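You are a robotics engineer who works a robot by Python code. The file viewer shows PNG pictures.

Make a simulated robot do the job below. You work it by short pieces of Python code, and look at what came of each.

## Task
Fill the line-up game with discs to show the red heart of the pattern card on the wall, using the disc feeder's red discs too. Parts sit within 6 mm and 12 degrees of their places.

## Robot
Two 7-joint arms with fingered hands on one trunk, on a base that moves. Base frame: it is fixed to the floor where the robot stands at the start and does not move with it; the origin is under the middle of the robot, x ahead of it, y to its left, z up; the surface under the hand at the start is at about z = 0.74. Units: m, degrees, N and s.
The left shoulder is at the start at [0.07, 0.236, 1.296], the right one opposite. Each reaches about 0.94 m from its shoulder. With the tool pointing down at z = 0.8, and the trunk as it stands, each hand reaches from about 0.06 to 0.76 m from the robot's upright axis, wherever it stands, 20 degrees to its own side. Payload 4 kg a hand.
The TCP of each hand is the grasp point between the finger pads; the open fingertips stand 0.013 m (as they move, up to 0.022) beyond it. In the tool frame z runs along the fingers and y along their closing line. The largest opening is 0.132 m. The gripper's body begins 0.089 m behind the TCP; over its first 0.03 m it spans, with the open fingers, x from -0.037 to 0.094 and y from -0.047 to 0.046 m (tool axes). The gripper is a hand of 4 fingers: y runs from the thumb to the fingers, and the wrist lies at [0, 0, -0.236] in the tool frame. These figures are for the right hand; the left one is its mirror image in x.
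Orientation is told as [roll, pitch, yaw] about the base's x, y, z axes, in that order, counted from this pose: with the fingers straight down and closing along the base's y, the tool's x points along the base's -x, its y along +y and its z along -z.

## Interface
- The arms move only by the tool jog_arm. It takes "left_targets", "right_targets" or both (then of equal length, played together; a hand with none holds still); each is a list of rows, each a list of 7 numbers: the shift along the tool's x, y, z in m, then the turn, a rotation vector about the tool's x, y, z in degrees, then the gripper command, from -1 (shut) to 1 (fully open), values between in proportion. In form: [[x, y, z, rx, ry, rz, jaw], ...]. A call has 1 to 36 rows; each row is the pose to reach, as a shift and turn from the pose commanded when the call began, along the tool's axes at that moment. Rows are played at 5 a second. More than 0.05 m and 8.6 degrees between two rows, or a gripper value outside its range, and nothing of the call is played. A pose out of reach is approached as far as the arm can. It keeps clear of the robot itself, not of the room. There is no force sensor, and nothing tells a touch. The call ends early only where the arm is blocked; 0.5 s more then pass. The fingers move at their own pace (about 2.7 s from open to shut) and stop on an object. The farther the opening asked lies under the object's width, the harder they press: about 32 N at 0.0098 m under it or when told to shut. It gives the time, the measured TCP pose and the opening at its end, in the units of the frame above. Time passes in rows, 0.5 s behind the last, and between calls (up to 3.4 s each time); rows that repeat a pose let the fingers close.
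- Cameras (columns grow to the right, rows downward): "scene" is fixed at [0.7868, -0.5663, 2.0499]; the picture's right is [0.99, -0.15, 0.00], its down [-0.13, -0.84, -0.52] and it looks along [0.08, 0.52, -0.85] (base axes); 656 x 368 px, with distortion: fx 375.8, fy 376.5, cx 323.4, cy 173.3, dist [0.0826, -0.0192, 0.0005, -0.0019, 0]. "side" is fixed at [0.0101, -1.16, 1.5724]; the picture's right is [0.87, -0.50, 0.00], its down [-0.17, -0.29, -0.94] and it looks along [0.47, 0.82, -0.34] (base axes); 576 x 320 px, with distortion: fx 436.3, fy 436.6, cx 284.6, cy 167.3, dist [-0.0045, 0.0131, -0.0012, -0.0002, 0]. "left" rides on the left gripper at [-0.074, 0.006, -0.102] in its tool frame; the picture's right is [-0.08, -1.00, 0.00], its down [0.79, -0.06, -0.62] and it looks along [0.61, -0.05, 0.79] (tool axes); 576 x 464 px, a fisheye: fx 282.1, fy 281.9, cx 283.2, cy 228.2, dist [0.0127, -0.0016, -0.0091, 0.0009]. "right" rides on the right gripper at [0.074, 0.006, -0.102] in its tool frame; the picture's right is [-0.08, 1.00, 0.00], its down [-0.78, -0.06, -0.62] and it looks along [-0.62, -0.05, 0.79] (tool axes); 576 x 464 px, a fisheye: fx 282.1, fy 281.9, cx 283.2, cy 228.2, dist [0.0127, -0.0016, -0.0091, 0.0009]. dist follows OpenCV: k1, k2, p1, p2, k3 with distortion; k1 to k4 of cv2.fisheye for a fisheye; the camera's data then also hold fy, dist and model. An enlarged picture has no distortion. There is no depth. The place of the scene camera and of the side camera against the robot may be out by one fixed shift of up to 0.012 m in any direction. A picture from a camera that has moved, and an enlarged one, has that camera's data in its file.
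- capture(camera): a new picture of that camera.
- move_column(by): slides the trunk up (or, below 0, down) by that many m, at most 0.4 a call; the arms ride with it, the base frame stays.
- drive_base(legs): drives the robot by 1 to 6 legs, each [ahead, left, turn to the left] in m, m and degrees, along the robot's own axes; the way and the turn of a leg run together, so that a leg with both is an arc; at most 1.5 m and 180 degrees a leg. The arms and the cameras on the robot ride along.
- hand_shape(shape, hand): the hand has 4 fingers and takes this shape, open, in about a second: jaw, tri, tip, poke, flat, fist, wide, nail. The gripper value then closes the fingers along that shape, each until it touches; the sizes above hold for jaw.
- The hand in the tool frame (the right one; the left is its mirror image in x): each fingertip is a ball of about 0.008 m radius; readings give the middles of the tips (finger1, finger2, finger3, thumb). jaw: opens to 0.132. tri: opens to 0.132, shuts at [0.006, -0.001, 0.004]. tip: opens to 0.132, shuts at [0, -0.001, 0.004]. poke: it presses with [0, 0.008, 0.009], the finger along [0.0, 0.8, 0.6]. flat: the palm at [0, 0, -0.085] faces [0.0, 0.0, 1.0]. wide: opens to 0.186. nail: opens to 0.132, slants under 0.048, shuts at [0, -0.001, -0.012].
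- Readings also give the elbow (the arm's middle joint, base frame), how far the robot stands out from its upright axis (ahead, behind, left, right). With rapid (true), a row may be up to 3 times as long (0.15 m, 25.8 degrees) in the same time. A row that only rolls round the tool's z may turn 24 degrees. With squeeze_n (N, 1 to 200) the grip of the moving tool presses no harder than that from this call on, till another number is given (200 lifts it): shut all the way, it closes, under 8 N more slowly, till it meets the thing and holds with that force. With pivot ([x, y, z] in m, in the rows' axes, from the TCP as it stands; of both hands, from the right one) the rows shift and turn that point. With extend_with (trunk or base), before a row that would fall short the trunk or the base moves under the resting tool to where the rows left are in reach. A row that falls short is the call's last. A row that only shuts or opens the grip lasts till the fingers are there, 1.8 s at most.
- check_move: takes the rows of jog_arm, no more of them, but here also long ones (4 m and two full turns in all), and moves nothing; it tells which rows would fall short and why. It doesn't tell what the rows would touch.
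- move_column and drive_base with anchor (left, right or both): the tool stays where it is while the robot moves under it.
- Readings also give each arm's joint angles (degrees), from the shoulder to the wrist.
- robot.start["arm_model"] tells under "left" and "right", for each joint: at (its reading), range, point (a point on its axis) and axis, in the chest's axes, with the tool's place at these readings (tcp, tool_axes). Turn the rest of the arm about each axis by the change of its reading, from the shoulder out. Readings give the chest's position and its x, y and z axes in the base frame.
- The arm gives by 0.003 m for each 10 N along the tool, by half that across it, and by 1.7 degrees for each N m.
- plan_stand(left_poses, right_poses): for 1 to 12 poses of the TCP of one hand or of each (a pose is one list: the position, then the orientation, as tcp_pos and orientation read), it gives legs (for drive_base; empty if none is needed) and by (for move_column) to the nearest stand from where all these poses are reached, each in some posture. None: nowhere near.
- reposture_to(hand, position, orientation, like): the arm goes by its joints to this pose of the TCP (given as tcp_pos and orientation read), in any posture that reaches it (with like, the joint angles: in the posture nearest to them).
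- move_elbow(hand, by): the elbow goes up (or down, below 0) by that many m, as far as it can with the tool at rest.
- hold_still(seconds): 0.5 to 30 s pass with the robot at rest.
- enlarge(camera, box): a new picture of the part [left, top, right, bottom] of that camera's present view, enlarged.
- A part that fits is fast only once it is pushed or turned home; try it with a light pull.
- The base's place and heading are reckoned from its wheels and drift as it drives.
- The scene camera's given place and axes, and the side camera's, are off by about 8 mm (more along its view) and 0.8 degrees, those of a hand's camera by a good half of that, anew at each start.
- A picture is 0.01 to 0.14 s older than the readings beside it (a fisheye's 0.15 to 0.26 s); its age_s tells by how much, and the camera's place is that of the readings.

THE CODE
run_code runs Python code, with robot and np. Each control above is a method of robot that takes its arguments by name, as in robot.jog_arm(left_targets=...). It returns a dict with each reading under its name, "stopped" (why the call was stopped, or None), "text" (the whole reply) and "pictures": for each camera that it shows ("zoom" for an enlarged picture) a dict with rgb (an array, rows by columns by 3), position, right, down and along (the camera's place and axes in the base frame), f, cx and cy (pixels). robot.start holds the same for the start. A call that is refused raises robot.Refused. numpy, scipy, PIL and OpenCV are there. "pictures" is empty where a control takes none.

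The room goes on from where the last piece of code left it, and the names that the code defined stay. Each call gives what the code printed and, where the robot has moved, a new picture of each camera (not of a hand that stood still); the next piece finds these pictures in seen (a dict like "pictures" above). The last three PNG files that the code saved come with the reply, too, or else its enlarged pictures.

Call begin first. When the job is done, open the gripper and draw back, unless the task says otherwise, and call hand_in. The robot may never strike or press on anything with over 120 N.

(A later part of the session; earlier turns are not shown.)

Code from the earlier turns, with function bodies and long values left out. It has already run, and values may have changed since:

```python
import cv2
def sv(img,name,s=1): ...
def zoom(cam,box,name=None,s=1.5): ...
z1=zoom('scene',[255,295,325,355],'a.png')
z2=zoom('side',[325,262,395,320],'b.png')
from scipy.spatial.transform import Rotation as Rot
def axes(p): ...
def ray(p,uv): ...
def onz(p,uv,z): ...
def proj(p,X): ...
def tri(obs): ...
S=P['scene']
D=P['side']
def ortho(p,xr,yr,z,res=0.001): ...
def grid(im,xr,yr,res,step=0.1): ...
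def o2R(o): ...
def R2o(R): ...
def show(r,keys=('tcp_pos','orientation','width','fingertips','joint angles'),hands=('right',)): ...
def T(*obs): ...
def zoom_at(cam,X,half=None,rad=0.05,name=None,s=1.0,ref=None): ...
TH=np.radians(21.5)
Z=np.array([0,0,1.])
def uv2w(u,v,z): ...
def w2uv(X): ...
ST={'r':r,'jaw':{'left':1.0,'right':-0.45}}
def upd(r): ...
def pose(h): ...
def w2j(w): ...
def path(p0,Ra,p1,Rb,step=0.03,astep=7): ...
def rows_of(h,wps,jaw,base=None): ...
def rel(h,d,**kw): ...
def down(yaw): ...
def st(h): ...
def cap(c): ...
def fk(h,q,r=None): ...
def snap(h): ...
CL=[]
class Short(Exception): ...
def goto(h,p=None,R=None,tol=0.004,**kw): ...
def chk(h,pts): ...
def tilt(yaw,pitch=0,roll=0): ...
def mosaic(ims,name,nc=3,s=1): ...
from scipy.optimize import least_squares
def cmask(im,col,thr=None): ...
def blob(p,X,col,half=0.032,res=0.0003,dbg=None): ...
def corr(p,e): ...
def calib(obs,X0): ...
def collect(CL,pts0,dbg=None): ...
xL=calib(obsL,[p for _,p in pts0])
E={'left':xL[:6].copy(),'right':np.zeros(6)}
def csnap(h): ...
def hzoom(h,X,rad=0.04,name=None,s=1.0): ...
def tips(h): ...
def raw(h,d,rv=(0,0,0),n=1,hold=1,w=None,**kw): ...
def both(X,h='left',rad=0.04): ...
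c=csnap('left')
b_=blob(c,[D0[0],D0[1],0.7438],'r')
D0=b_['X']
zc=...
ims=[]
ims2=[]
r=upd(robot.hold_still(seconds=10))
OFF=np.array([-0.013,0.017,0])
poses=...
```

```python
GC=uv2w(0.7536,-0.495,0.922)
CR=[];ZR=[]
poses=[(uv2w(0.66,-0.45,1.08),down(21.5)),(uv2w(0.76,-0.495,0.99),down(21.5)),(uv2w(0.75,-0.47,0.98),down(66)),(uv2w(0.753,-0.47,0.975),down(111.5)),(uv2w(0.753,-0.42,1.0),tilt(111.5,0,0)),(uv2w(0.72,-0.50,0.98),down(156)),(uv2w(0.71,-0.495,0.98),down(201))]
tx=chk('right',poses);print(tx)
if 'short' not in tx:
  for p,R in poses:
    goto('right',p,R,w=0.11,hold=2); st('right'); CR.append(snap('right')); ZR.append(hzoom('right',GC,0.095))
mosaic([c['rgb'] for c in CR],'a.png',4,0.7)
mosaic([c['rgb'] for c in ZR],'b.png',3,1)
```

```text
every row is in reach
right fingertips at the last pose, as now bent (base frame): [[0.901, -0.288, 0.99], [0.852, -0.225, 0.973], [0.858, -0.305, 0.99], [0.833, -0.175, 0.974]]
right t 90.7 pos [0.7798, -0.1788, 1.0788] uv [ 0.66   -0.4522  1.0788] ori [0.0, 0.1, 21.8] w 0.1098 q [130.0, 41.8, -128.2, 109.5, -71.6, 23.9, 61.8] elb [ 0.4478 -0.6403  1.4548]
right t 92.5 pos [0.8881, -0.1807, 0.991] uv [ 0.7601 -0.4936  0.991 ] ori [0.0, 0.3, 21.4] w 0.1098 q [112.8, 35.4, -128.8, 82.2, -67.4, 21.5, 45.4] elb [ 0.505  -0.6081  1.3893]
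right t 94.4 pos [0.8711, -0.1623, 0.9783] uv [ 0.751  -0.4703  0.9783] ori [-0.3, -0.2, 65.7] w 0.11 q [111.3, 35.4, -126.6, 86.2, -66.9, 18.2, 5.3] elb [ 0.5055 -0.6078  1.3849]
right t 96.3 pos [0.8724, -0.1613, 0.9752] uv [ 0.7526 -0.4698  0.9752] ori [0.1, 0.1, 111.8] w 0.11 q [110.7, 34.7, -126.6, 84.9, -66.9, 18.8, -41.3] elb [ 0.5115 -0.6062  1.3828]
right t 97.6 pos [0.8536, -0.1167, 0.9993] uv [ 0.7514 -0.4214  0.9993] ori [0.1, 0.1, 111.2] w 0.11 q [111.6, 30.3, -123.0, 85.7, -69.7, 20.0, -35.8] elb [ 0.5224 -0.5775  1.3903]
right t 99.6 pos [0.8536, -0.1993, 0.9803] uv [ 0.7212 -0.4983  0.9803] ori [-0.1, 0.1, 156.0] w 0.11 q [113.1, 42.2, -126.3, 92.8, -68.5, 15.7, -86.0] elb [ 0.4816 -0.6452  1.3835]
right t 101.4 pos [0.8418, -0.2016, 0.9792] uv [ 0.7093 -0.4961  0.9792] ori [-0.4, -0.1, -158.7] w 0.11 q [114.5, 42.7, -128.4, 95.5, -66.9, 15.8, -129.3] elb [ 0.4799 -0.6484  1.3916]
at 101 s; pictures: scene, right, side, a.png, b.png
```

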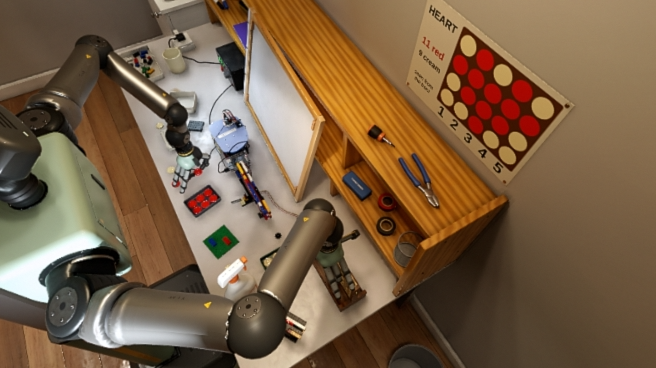

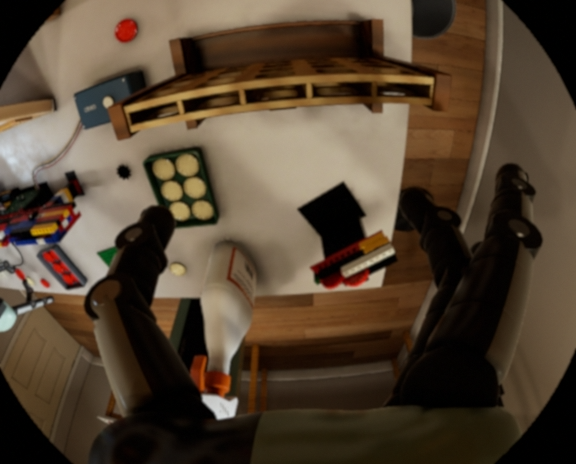

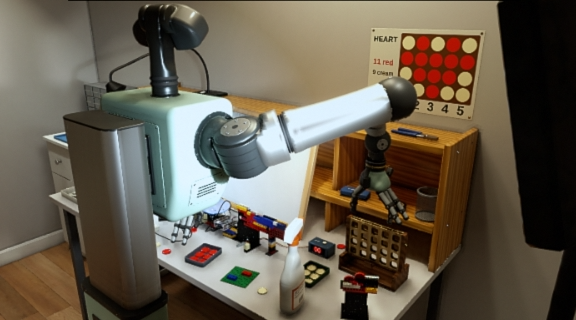

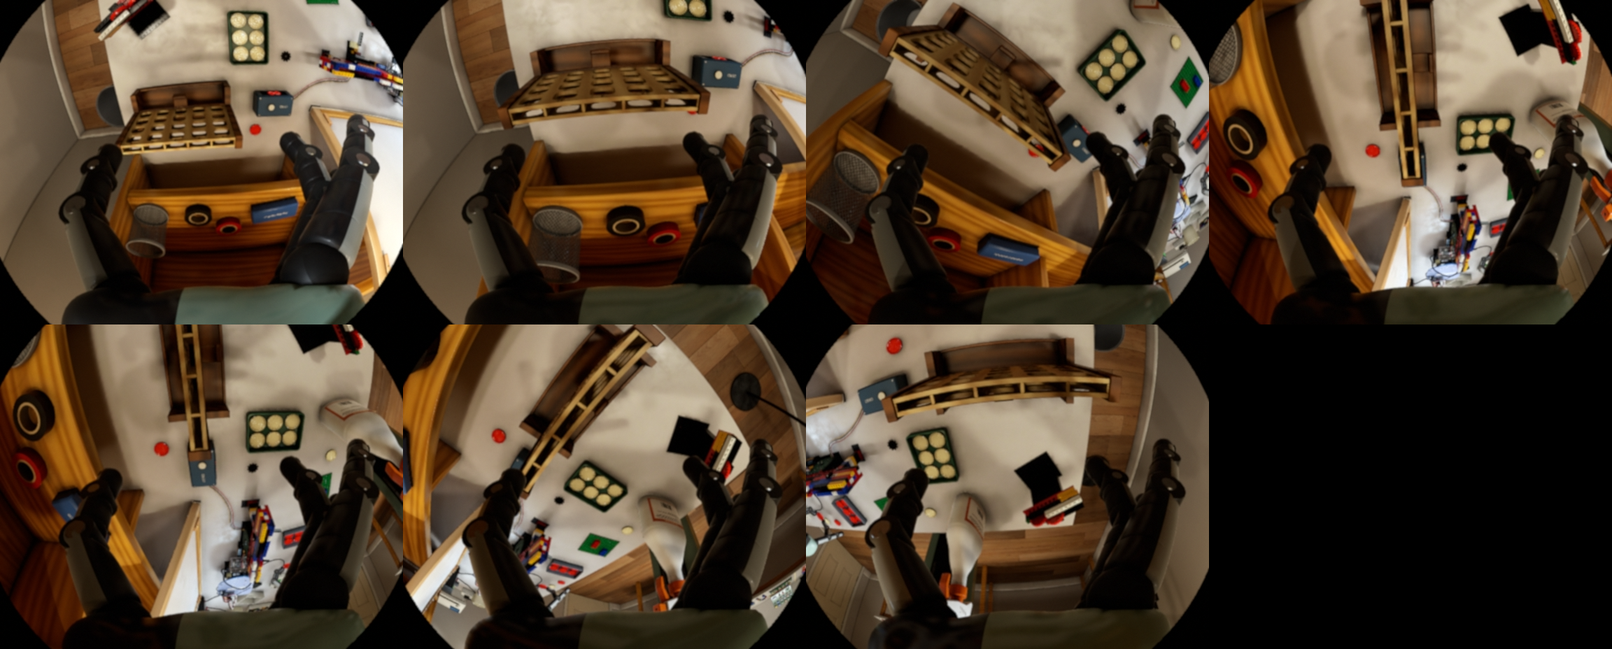

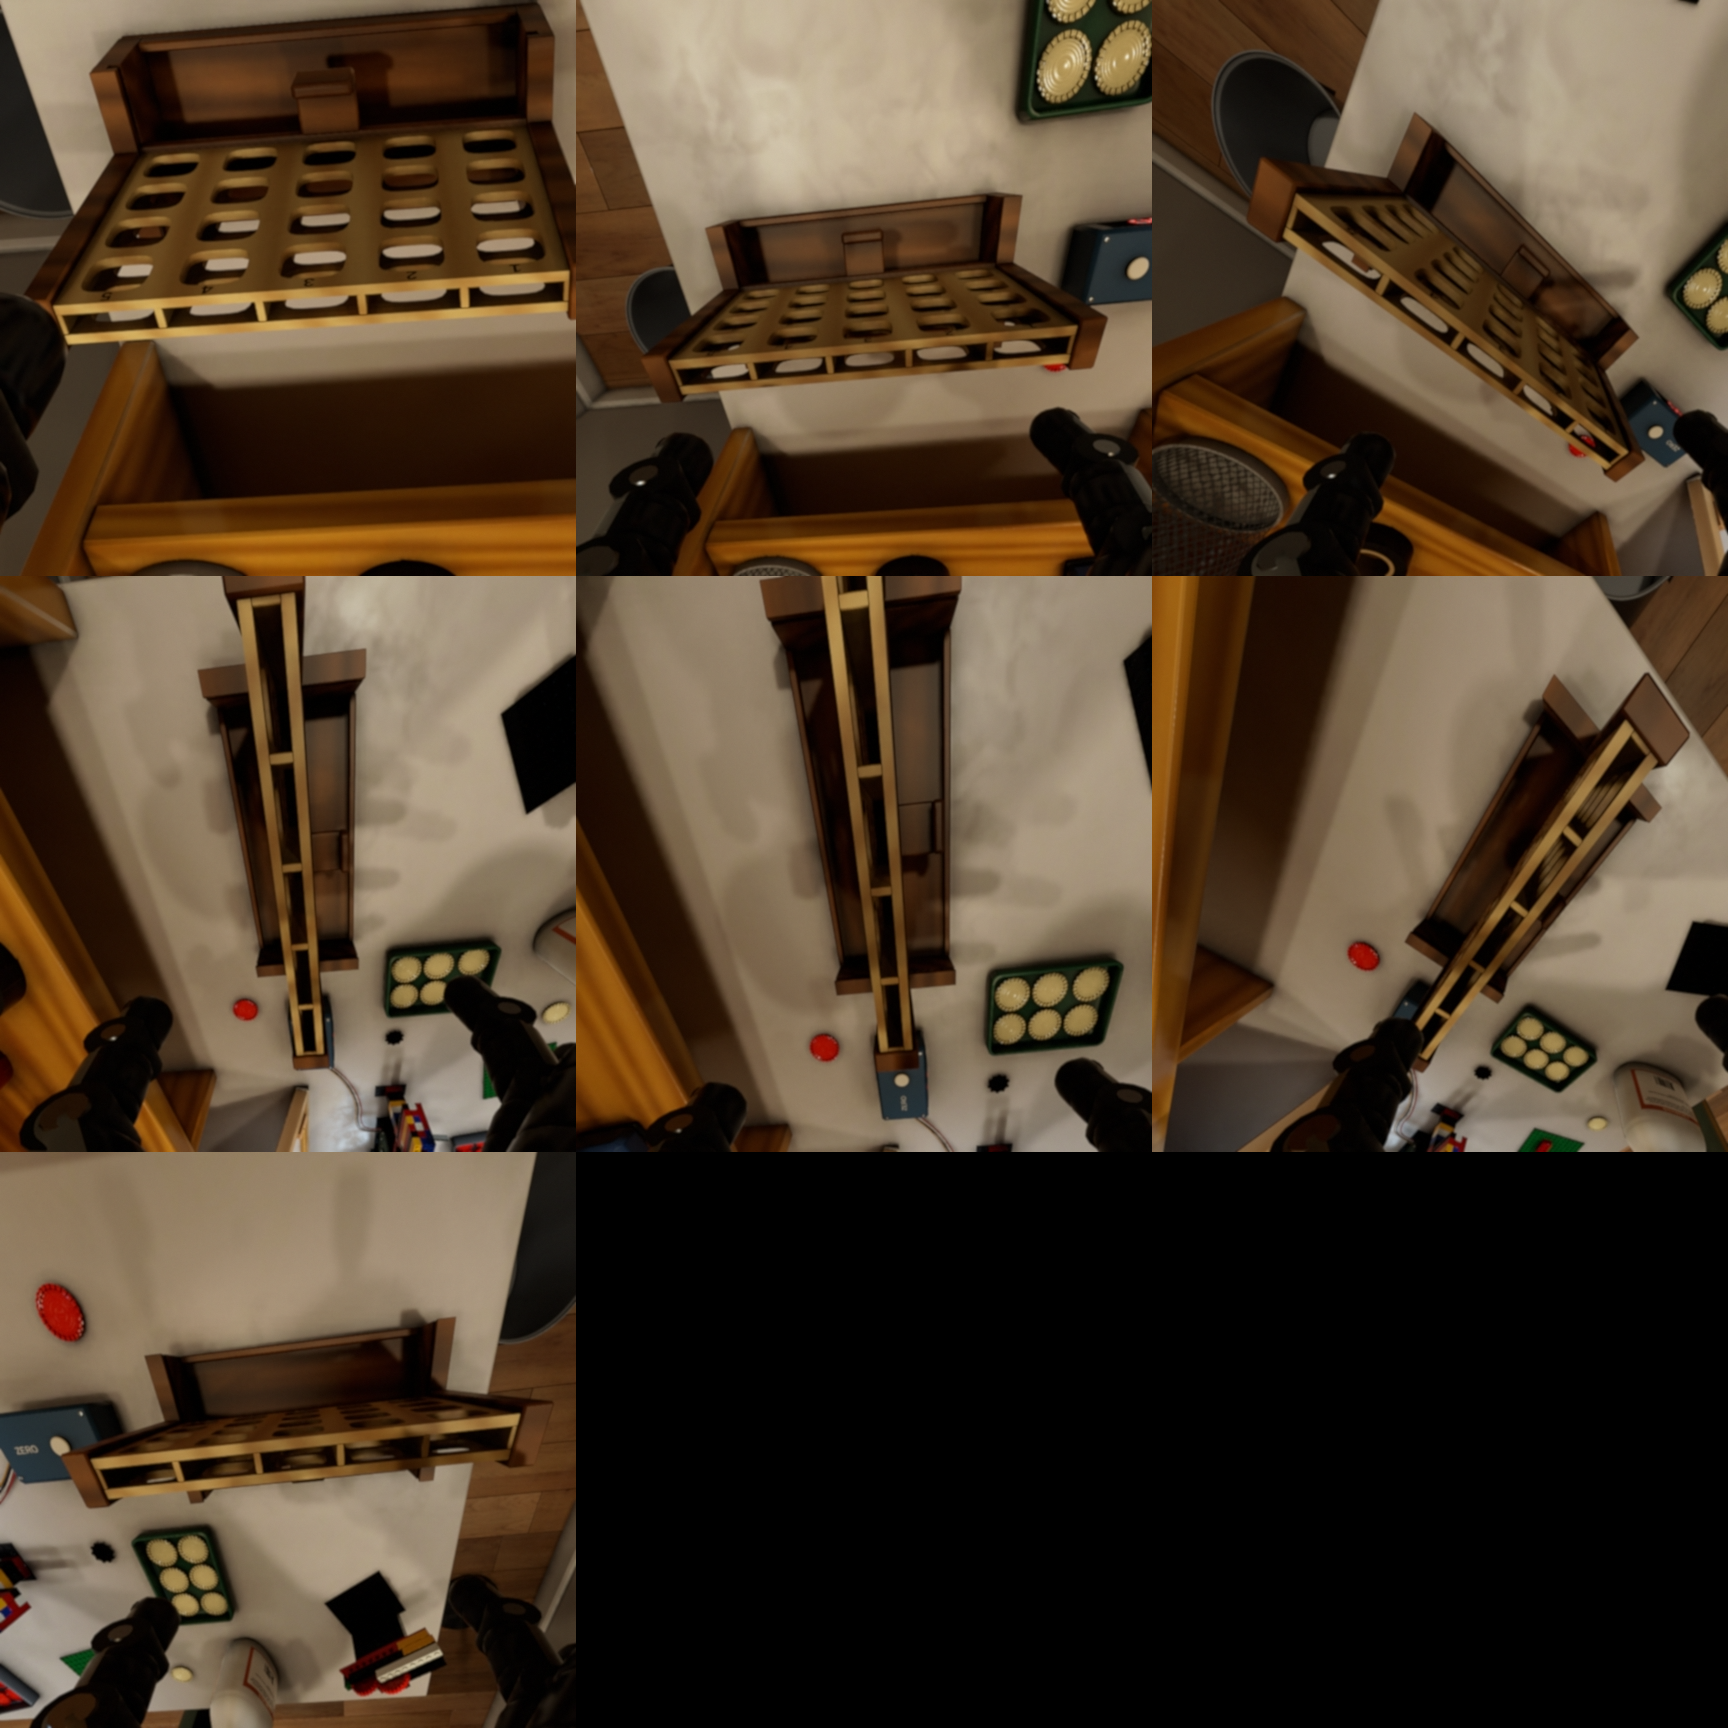

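```python
AL=CL[0]['R'].T@axes(CL[0])
E['left']=np.r_[xL[:3],AL@xL[3:6]]
def corr(p,e):
    q=dict(p); Cw=p['R']@Rot.from_rotvec(e[3:6]).as_matrix()@p['R'].T
    q['position']=np.array(p['position'])+p['R']@e[:3]; q['right'],q['down'],q['along']=(Cw@axes(p)).T; return q
def hzoom(h,X,rad=0.04,name=None,s=1.0):
    p=csnap(h); z=dict(zoom_at(h,X,rad=rad,name=name,s=s,ref=p)); z['tcp'],z['R']=pose(h); return corr(z,E[h])
px=[[(465,297),(363,304),(261,311),(160,318)],[(989,352),(909,358),(830,364),(752,370)],[(1568,421),(1518,385),(1459,341),(1382,284)],[(306,1007),(300,947),(292,868),(281,759)],[(890,981),(881,891),(869,771),(854,600)],[(1443,1014),(1477,967),(1519,909),(1572,837)],[(178,1471),(258,1462),(341,1454),(426,1446)]]
obsR=[(ZR[i],j,np.array(px[i][j])-[576*(i%3),576*(i//3)]) for i in range(7) for j in range(4)]
RD=uv2w(0.8346,-0.3199,0.7438)
obs2=[]
for c in CR:
    b_=blob(c,RD,'r',half=0.045,res=0.0005)
    if b_ and b_['dmin']>0.029 and b_['sol']>0.93: obs2.append((c,proj(c,b_['X']))); print(w2uv(b_['X']),b_['dmin'])
def f(x):
    e=x[:6];out=[]
    c0=x[6:9];a=x[9];pit=x[10];dv=np.array([np.sin(a),-np.cos(a),0])
    for c,j,uv in obsR:
        q=corr(c,e);v=ray(q,uv)[0];d=c0+dv*pit*(j-1.5)-q['position'];out+=list((d-v*(v@d))/0.0007)
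    for c,uv in obs2:
        q=corr(c,e);v=ray(q,uv)[0];d=np.r_[x[11:13],0.7438]-q['position'];out+=list((d-v*(v@d))/0.001)
    return np.r_[out,e[:3]/0.004,e[3:]/0.008]
s=least_squares(f,np.r_[np.zeros(6),GC,TH,0.0366,RD[:2]],x_scale=0.001)
print(np.sqrt(np.mean(s.fun[:-6]**2)*1.5),s.x,np.sqrt(np.diag(np.linalg.inv(s.jac.T@s.jac))),np.degrees(s.x[9]),w2uv(s.x[6:9]),sep='\n')
E['right']=s.x[:6].copy(); GC=s.x[6:9].copy(); GA=s.x[9]; PIT=s.x[10]; RD=np.r_[s.x[11:13],0.7438]
def orthoF(p,O,ex,ey,hx,hy,res):
    # picture: columns along ex, rows along -ey
    xs=np.arange(-hx,hx,res)+res/2; ys=np.arange(hy,-hy,-res)-res/2
    Xg,Yg=np.meshgrid(xs,ys); pts=np.array(O)+Xg[...,None]*ex+Yg[...,None]*ey
    uv=proj(p,pts.reshape(-1,3)).reshape(*Xg.shape,2).astype(np.float32)
    return cv2.remap(np.asarray(p['rgb']).astype(np.uint8),uv[...,0],uv[...,1],cv2.INTER_CUBIC)
GU=np.array([np.cos(GA),np.sin(GA),0]);GV=np.array([-np.sin(GA),np.cos(GA),0])
ims=[]
for z in ZR:
    im=orthoF(corr(z,E['right']),GC,-GV,GU,0.11,0.014,0.00015); cv2.line(im,(0,93),(im.shape[1],93),(0,255,255),1)
    for k in range(-2,4): cv2.line(im,(int((0.11+(k-0.5)*PIT)/0.00015),0),(int((0.11+(k-0.5)*PIT)/0.00015),20),(0,255,255),1)
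    ims.append(im)
mosaic(ims,'a.png',1)
```

```text
[ 0.8382 -0.3162  0.7438] 0.033
[ 0.836  -0.314   0.7438] 0.032
[ 0.8375 -0.3147  0.7438] 0.03268653869628906
[ 0.837  -0.3132  0.7438] 0.0325
[ 0.8354 -0.3149  0.7438] 0.032
0.9176868684203017
[ 0.0004 -0.0027  0.0033 -0.0074  0.      0.0055  0.8836 -0.1831  0.9217  0.3784  0.0367  0.8951  0.0113]
[0.0005 0.0004 0.0026 0.0022 0.0021 0.0031 0.0002 0.0002 0.0024 0.0047 0.0002 0.0007 0.0014]
21.68332721084486
[ 0.755  -0.4942  0.9217]
at 101 s; pictures: a.png
```

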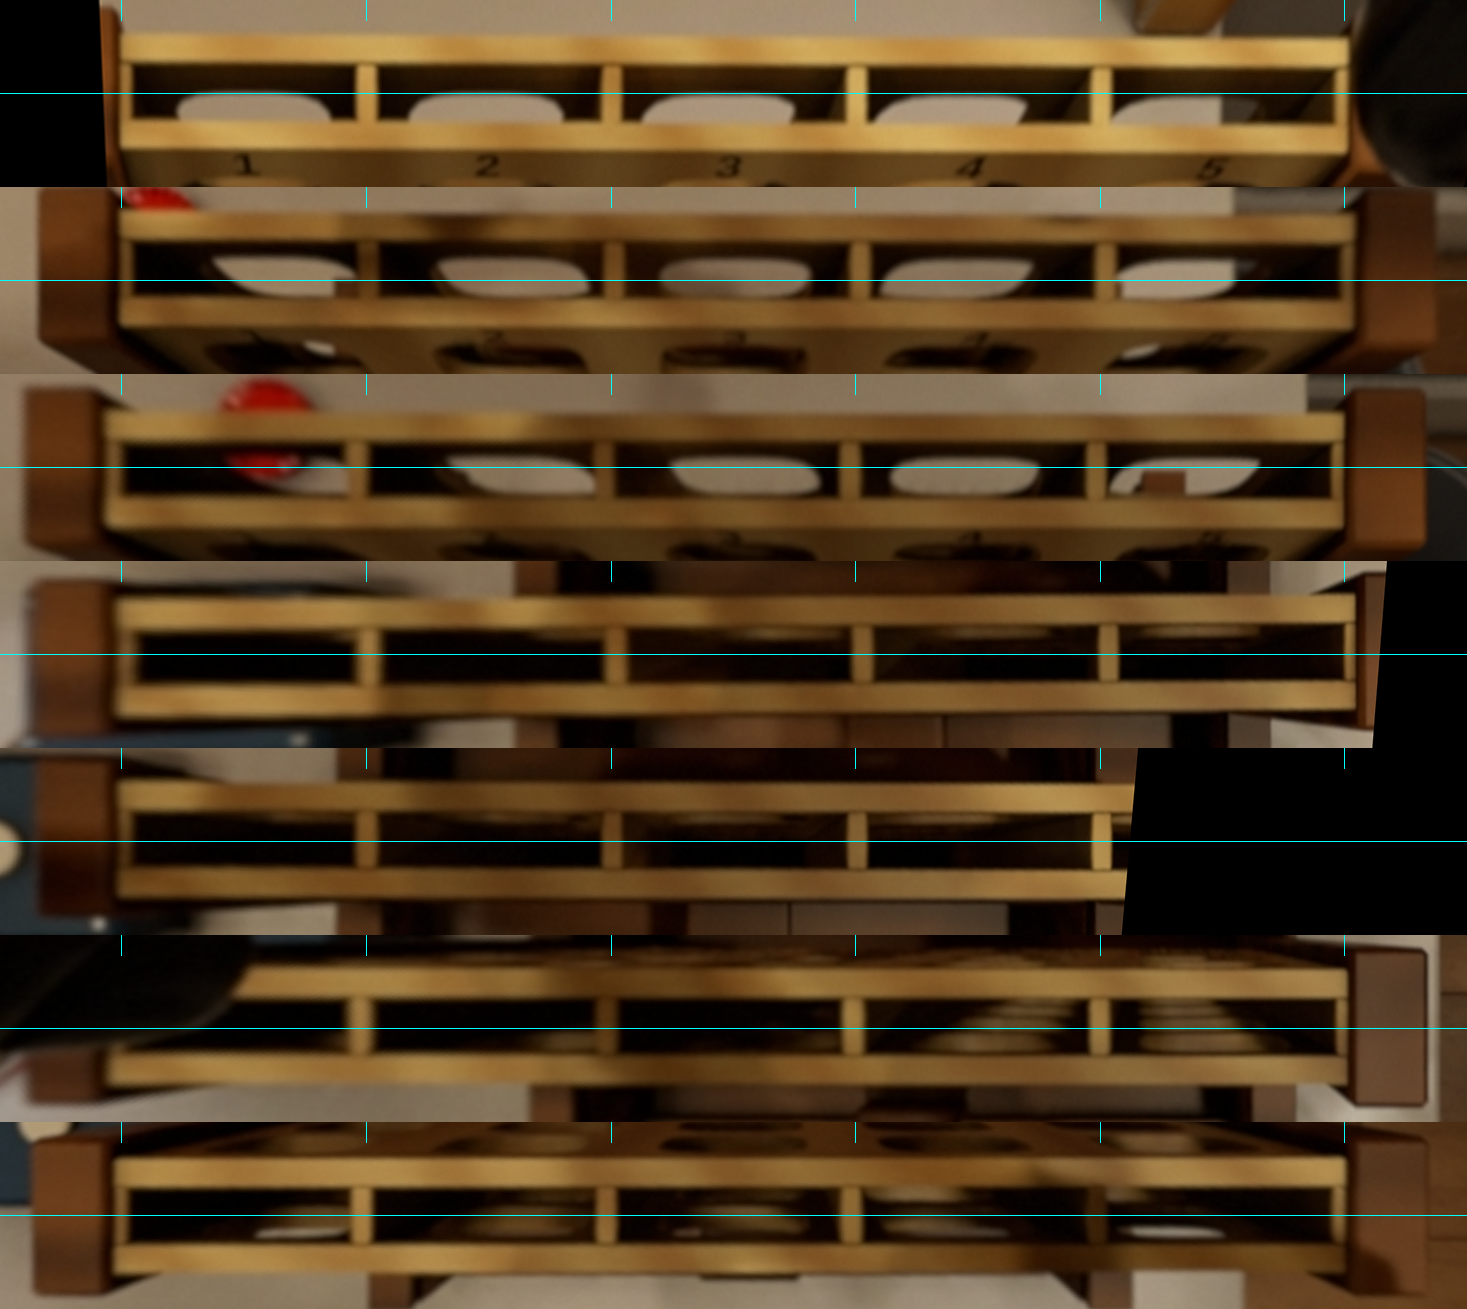

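```python
FD=uv2w(0.524,-0.534,0.852)
goto('right',uv2w(0.66,-0.53,1.0),down(143),w=0.06)
goto('right',uv2w(0.545,-0.56,0.94),down(143),hold=2); st('right')
f1=hzoom('right',FD+uv2w(0.01,-0.016,0),0.06,'a.png',1.5)
goto('right',uv2w(0.56,-0.56,0.93),down(201.5),hold=2); st('right')
f2=hzoom('right',FD+uv2w(0.01,-0.016,0),0.06,'b.png',1.5)
f3=zoom('side',[335,268,385,300],'c.png',1.5)
```

```text
right t 105.4 pos [0.7123, -0.3213, 0.9401] uv [ 0.545  -0.56    0.9401] ori [0.3, 0.0, 142.9] w 0.0596 q [113.5, 72.3, -125.9, 125.1, -75.3, -1.9, -70.7] elb [ 0.3541 -0.752   1.3282]
right t 107.7 pos [0.7254, -0.3159, 0.9295] uv [ 0.5591 -0.5598  0.9295] ori [-0.1, 0.1, -158.3] w 0.0596 q [114.2, 69.5, -129.5, 122.0, -71.3, -1.7, -130.5] elb [ 0.3626 -0.7479  1.3348]
at 108 s; pictures: scene, right, side, a.png, b.png, c.png
```

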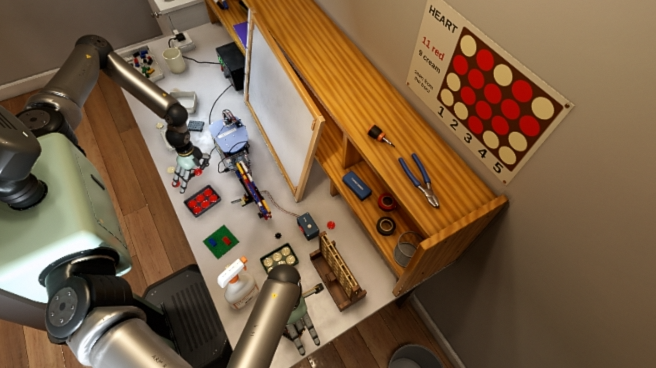

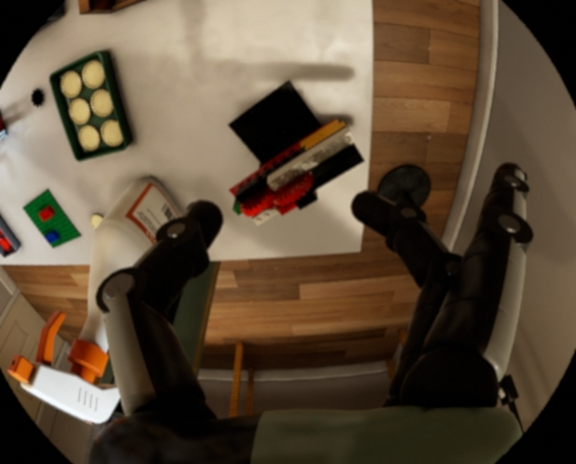

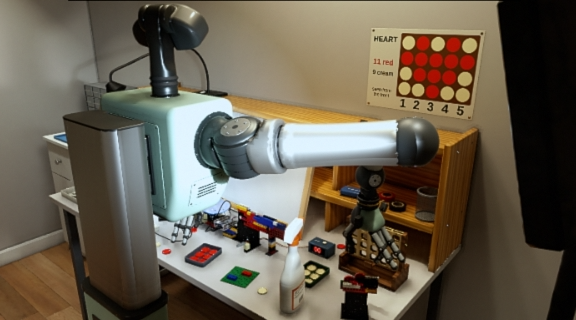

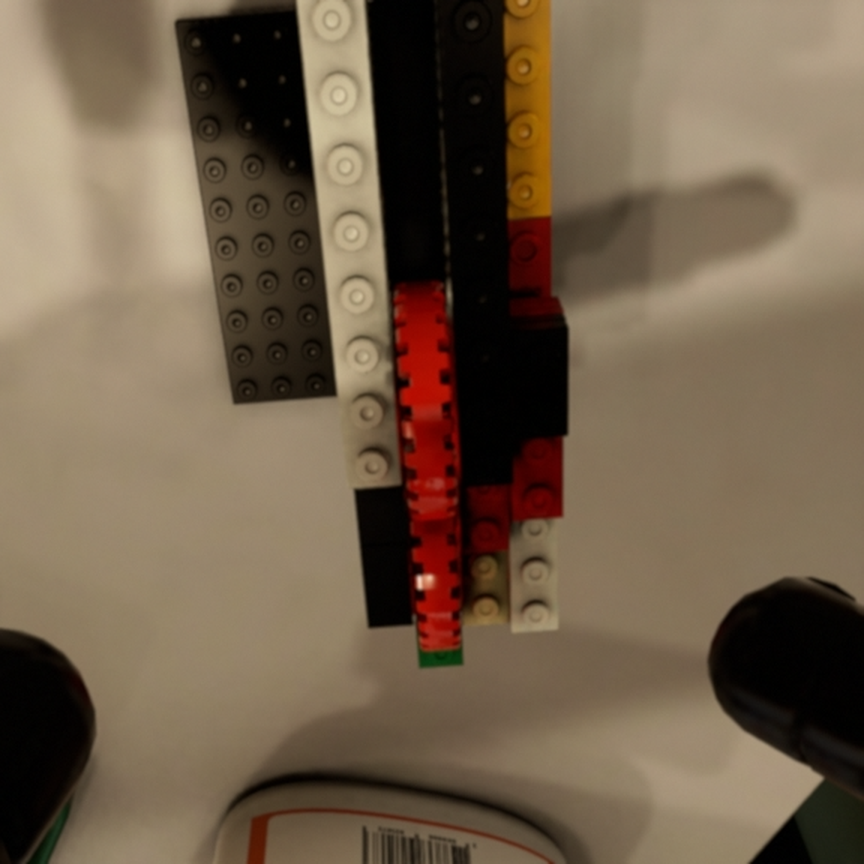

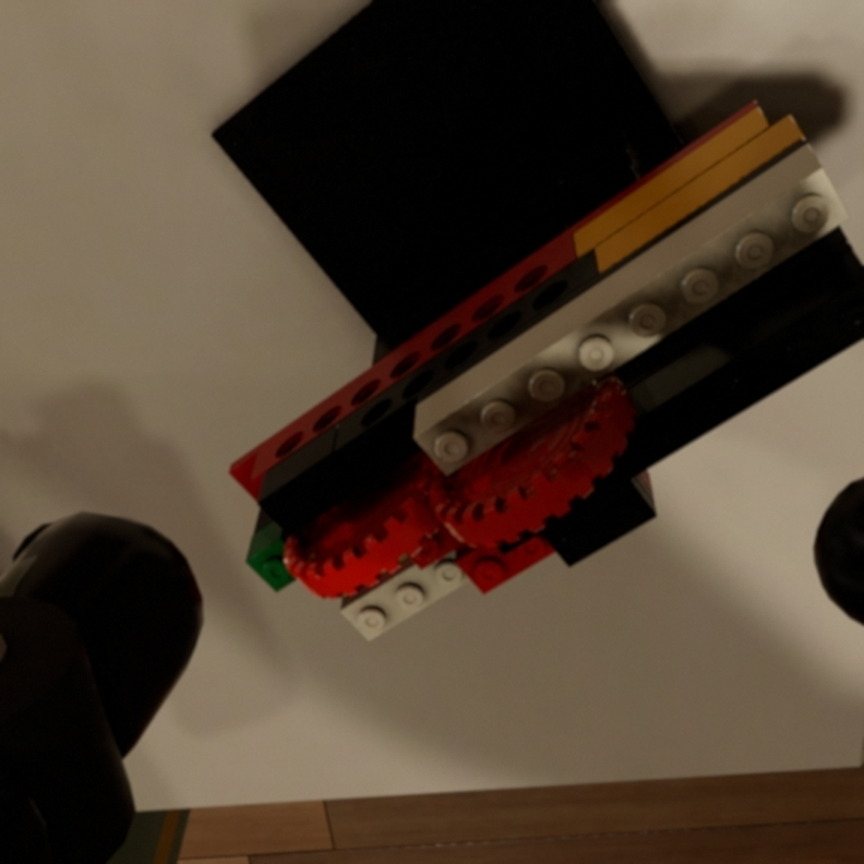

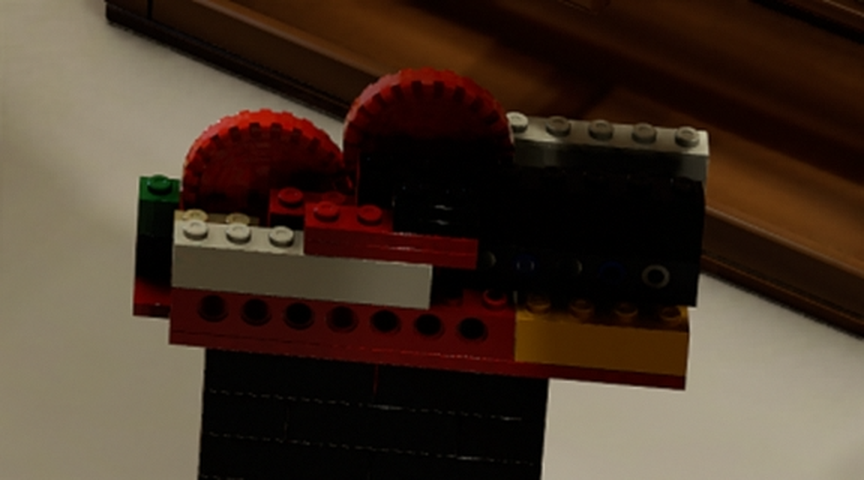

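```python
FP={}
for n,ua,ub in [('w0',(331,19),(812,213)),('w7',(372,465),(451,446)),('n0',(535,613),(372,620)),('n2',(535,530),(450,571)),('red',(540,497),(489,570))]:
    X,e=T((f1,ua,1.5),(f2,ub,1.5)); FP[n]=X; print(n,X,e)
fd=FP['w0']-FP['w7']; print(np.linalg.norm(fd)/7,np.degrees(np.arctan2(fd[1],fd[0])))
fx=fd*[1,1,0]; fx/=np.linalg.norm(fx); fn=np.cross(Z,fx)
Xs=[]
for ua in [(420,290),(431,440),(437,560),(440,645)]: pass
O=FP['w7']-fn*0.008
print({k:np.array([(X-O)@fx,(X-O)@fn,X[2]]) for k,X in FP.items()})
# front view of the disc plane from the side camera and from the hand
Xs,_=tri([(z1,(np.array((469,217))+.5)/1.5-.5),(z2,(np.array((418,113))+.5)/1.5-.5)])
ims=[]
for p,off in [(f2,0.0036),(f2,-0.0036)]:
    im=orthoF(p,O+fn*off-Z*0.01,fx,Z,0.06,0.03,0.0001); 
    for k in range(0,1200,100): cv2.line(im,(k,0),(k,600),(0,255,255),1)
    for k in range(0,600,100): cv2.line(im,(0,k),(1200,k),(0,255,255),1)
    ims.append(np.clip(im*1.6,0,255))
mosaic(ims,'a.png',1,0.8)
im=orthoF(f1,O*[1,1,0]+Z*0.858,fx,fn,0.06,0.025,0.0001); cv2.line(im,(0,250),(1200,250),(0,255,255),1); sv(im,'b.png'); print(O)
```

```text
w0 [ 0.7532 -0.3489  0.867 ] [0.0003, 0.0003]
w7 [ 0.709  -0.3152  0.8667] [0.0003, 0.0003]
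n0 [ 0.6673 -0.3134  0.854 ] [0.0003, 0.0003]
n2 [ 0.6797 -0.3229  0.8539] [0.0002, 0.0002]
red [ 0.6855 -0.3279  0.8589] [0.0003, 0.0003]
0.007943024662169533 -37.31972448653502
{'w0': array([0.0556, 0.008 , 0.867 ]), 'w7': array([0.    , 0.008 , 0.8667]), 'n0': array([-0.0342, -0.0158,  0.854 ]), 'n2': array([-0.0186, -0.0159,  0.8539]), 'red': array([-0.011 , -0.0163,  0.8589])}
[ 0.7041 -0.3216  0.8667]
at 108 s; pictures: a.png, b.png
```

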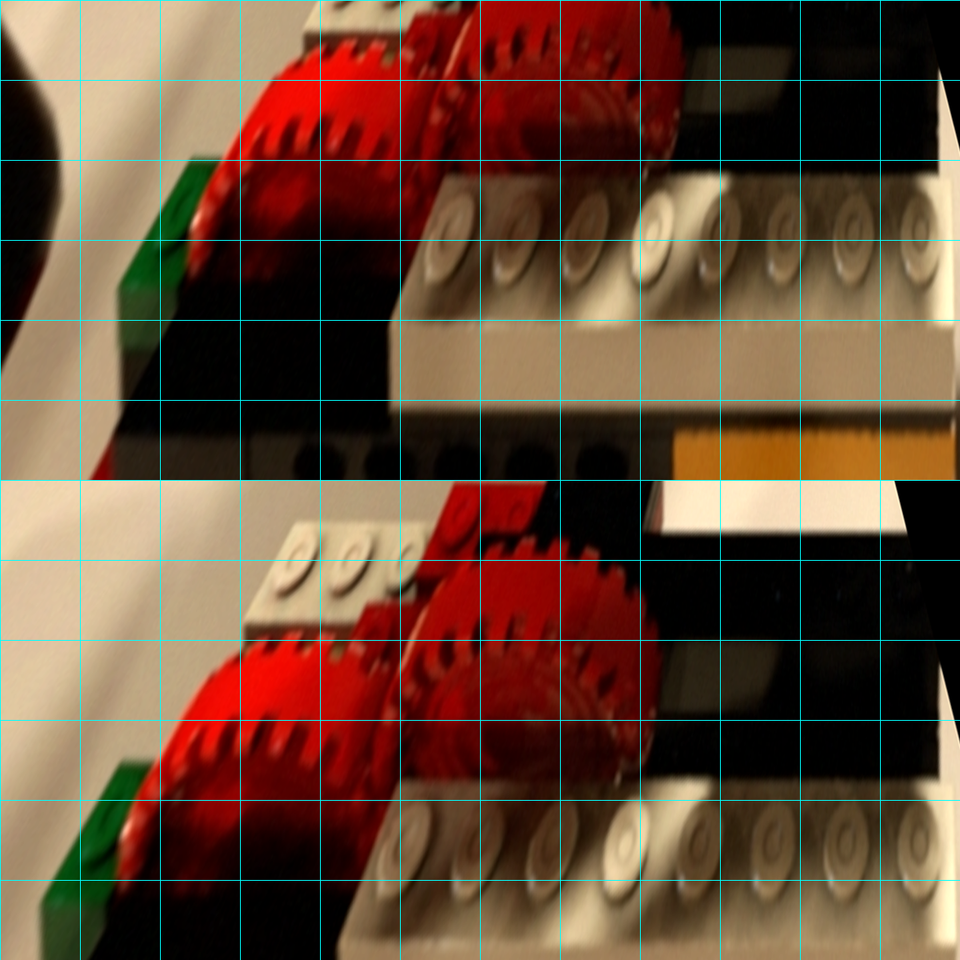

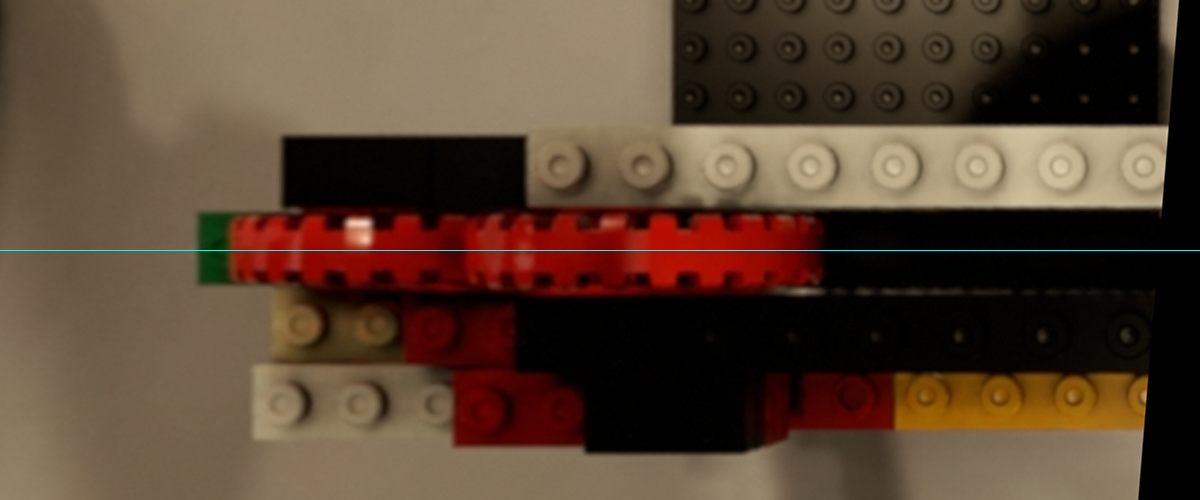

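```python
FO=O*[1,1,0]; FY=np.degrees(np.arctan2(fx[1],fx[0]))+180
FG=FO-0.0265*fx
goto('right',FG+Z*0.93,down(FY),w=0.018)
goto('right',FG+Z*0.889,step=0.015,hold=2); st('right'); print(ST['r']['right_fingertips'])
ims=[];ims2=[]; both(FG+Z*0.868,'right',0.035)
goto('right',FG+Z*0.874,step=0.006,hold=2); st('right'); both(FG+Z*0.868,'right',0.035)
mosaic(ims,'a.png',2,1.3);mosaic([np.clip(i*1.5,0,255) for i in ims2],'b.png',2,1.2)
```

```text
right t 112.0 pos [0.6825, -0.3053, 0.8897] uv [ 0.5231 -0.5342  0.8897] ori [0.0, -0.1, 142.5] w 0.0171 q [103.7, 69.6, -126.5, 126.8, -67.9, -10.0, -66.9] elb [ 0.3695 -0.7466  1.3121]
[[0.023, 0.1024, -0.013], [0.0003, 0.0171, 0.0054], [-0.0227, 0.1021, -0.0121], [-0.0002, -0.0188, 0.0039]]
right t 113.1 pos [0.6851, -0.3062, 0.8728] uv [ 0.5252 -0.536   0.8728] ori [0.0, 0.0, 142.5] w 0.0171 q [102.4, 69.1, -126.7, 125.8, -66.7, -10.8, -67.6] elb [ 0.3721 -0.743   1.3038]
at 113 s; pictures: scene, right, side, a.png, b.png
```

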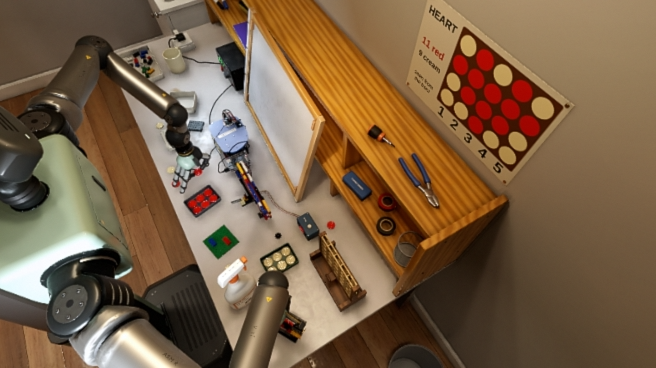

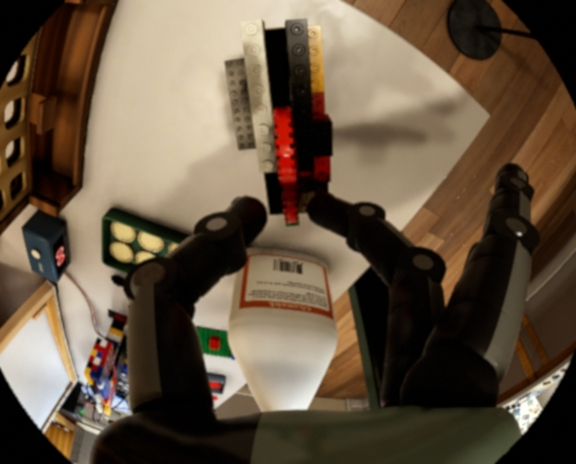

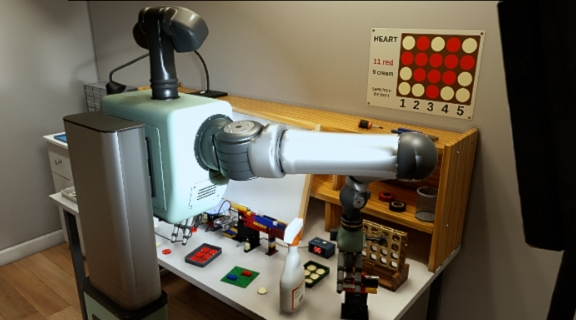

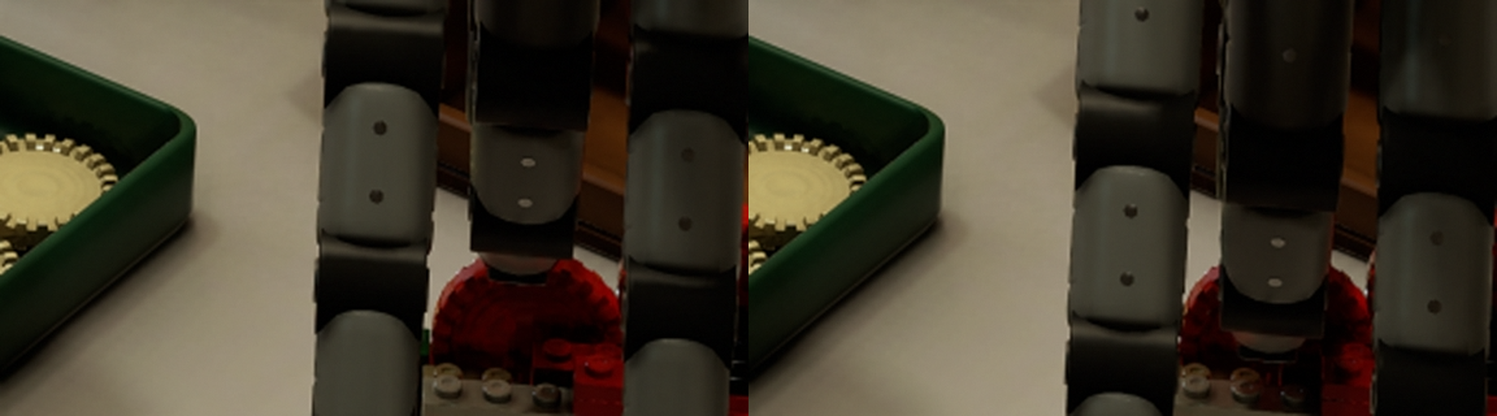

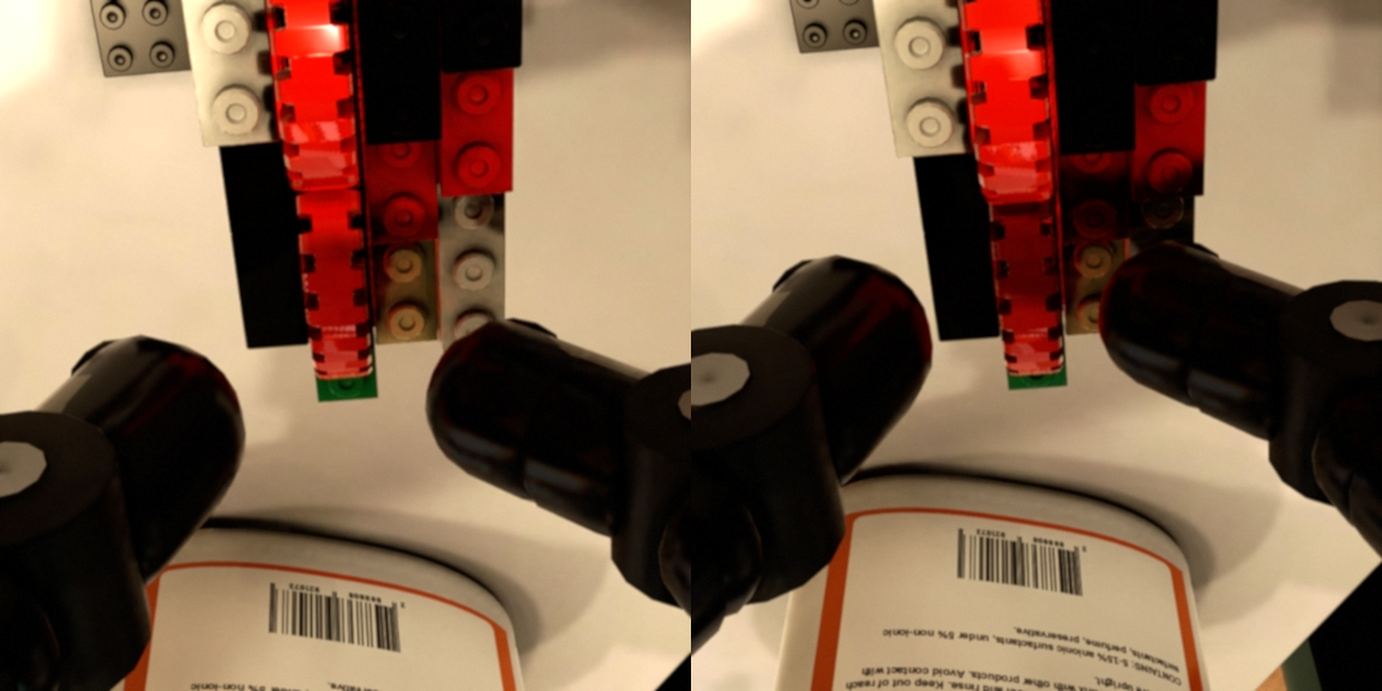

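```python
CMD={h:pose(h) for h in('left','right')}
def resync(h): CMD[h]=pose(h)
def play(h,wps,alpha=0.3,**kw):
    r=None
    while wps:
        ch,wps=wps[:35],wps[35:]
        r=upd(robot.jog_arm(**{h+'_targets':rows_of(h,ch,ST['jaw'][h],CMD[h])},**kw))
        pc,Rc=ch[-1]; q,Rq=pose(h); dr=Rot.from_matrix(Rc.T@Rq).as_rotvec()
        if r['stopped'] or np.linalg.norm(q-pc)>0.007 or np.degrees(np.linalg.norm(dr))>3.5:
            print('SHORT',h,q-pc,np.degrees(dr)); print(r['text']); resync(h); raise Short()
        CMD[h]=(pc+alpha*(q-pc),Rc@Rot.from_rotvec(alpha*dr).as_matrix())
    return r
def goto(h,p=None,R=None,w=None,step=0.03,astep=7,hold=1,via=(),alpha=0.3,**kw):
    pc,Rc=CMD[h]
    p=pc if p is None else np.array(p,float); R=Rc if R is None else R
    if w is not None: ST['jaw'][h]=w2j(w)
    wps=[]
    for pv,Rv in list(via)+[(p,R)]:
        wps+=path(pc,Rc,np.array(pv,float),Rv,step,astep);pc,Rc=np.array(pv,float),Rv
    return play(h,wps+[wps[-1]]*hold,alpha,**kw)
def rel(h,d,alpha=0,**kw): return goto(h,CMD[h][0]+np.array(d,float),alpha=alpha,**kw)
def grip(h,w,n=4,**kw): return goto(h,w=w,hold=n,alpha=0,**kw)
rel('right',-0.0011*fn-0.0015*fx,step=0.01)
rel('right',[0,0,-0.004],step=0.01); st('right')
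ims=[];ims2=[]; both(FG+Z*0.866,'right',0.035)
r=grip('right',0.0,squeeze_n=6); st('right'); print(r['right_fingertips']); both(FG+Z*0.866,'right',0.035)
rel('right',Z*0.012-0.001*fx,step=0.004); st('right'); both(FG+Z*0.876,'right',0.035)
mosaic(ims,'a.png',3,1);mosaic([np.clip(i*1.5,0,255) for i in ims2],'b.png',3,1)
```

```text
right t 114.4 pos [0.6828, -0.3037, 0.8689] uv [ 0.524  -0.5328  0.8689] ori [0.0, -0.1, 142.5] w 0.0171 q [101.6, 68.8, -126.8, 125.8, -66.0, -11.4, -67.5] elb [ 0.3751 -0.746   1.2994]
right t 116.4 pos [0.6828, -0.3039, 0.8691] uv [ 0.5239 -0.533   0.8691] ori [0.0, -0.1, 142.5] w 0.0028 q [101.6, 68.9, -126.8, 125.8, -66.1, -11.4, -67.5] elb [ 0.3718 -0.7429  1.2993]
[[0.0231, 0.0882, -0.0009], [0.0004, 0.0089, 0.0052], [-0.0228, 0.0878, -0.0011], [-0.0008, -0.0098, 0.0034]]
right t 117.8 pos [0.6805, -0.3044, 0.8814] uv [ 0.5216 -0.5326  0.8814] ori [0.0, -0.1, 142.5] w 0.0028 q [103.0, 69.5, -125.9, 127.1, -68.0, -10.3, -66.6] elb [ 0.3674 -0.7472  1.3023]
at 118 s; pictures: scene, right, side, a.png, b.png
```

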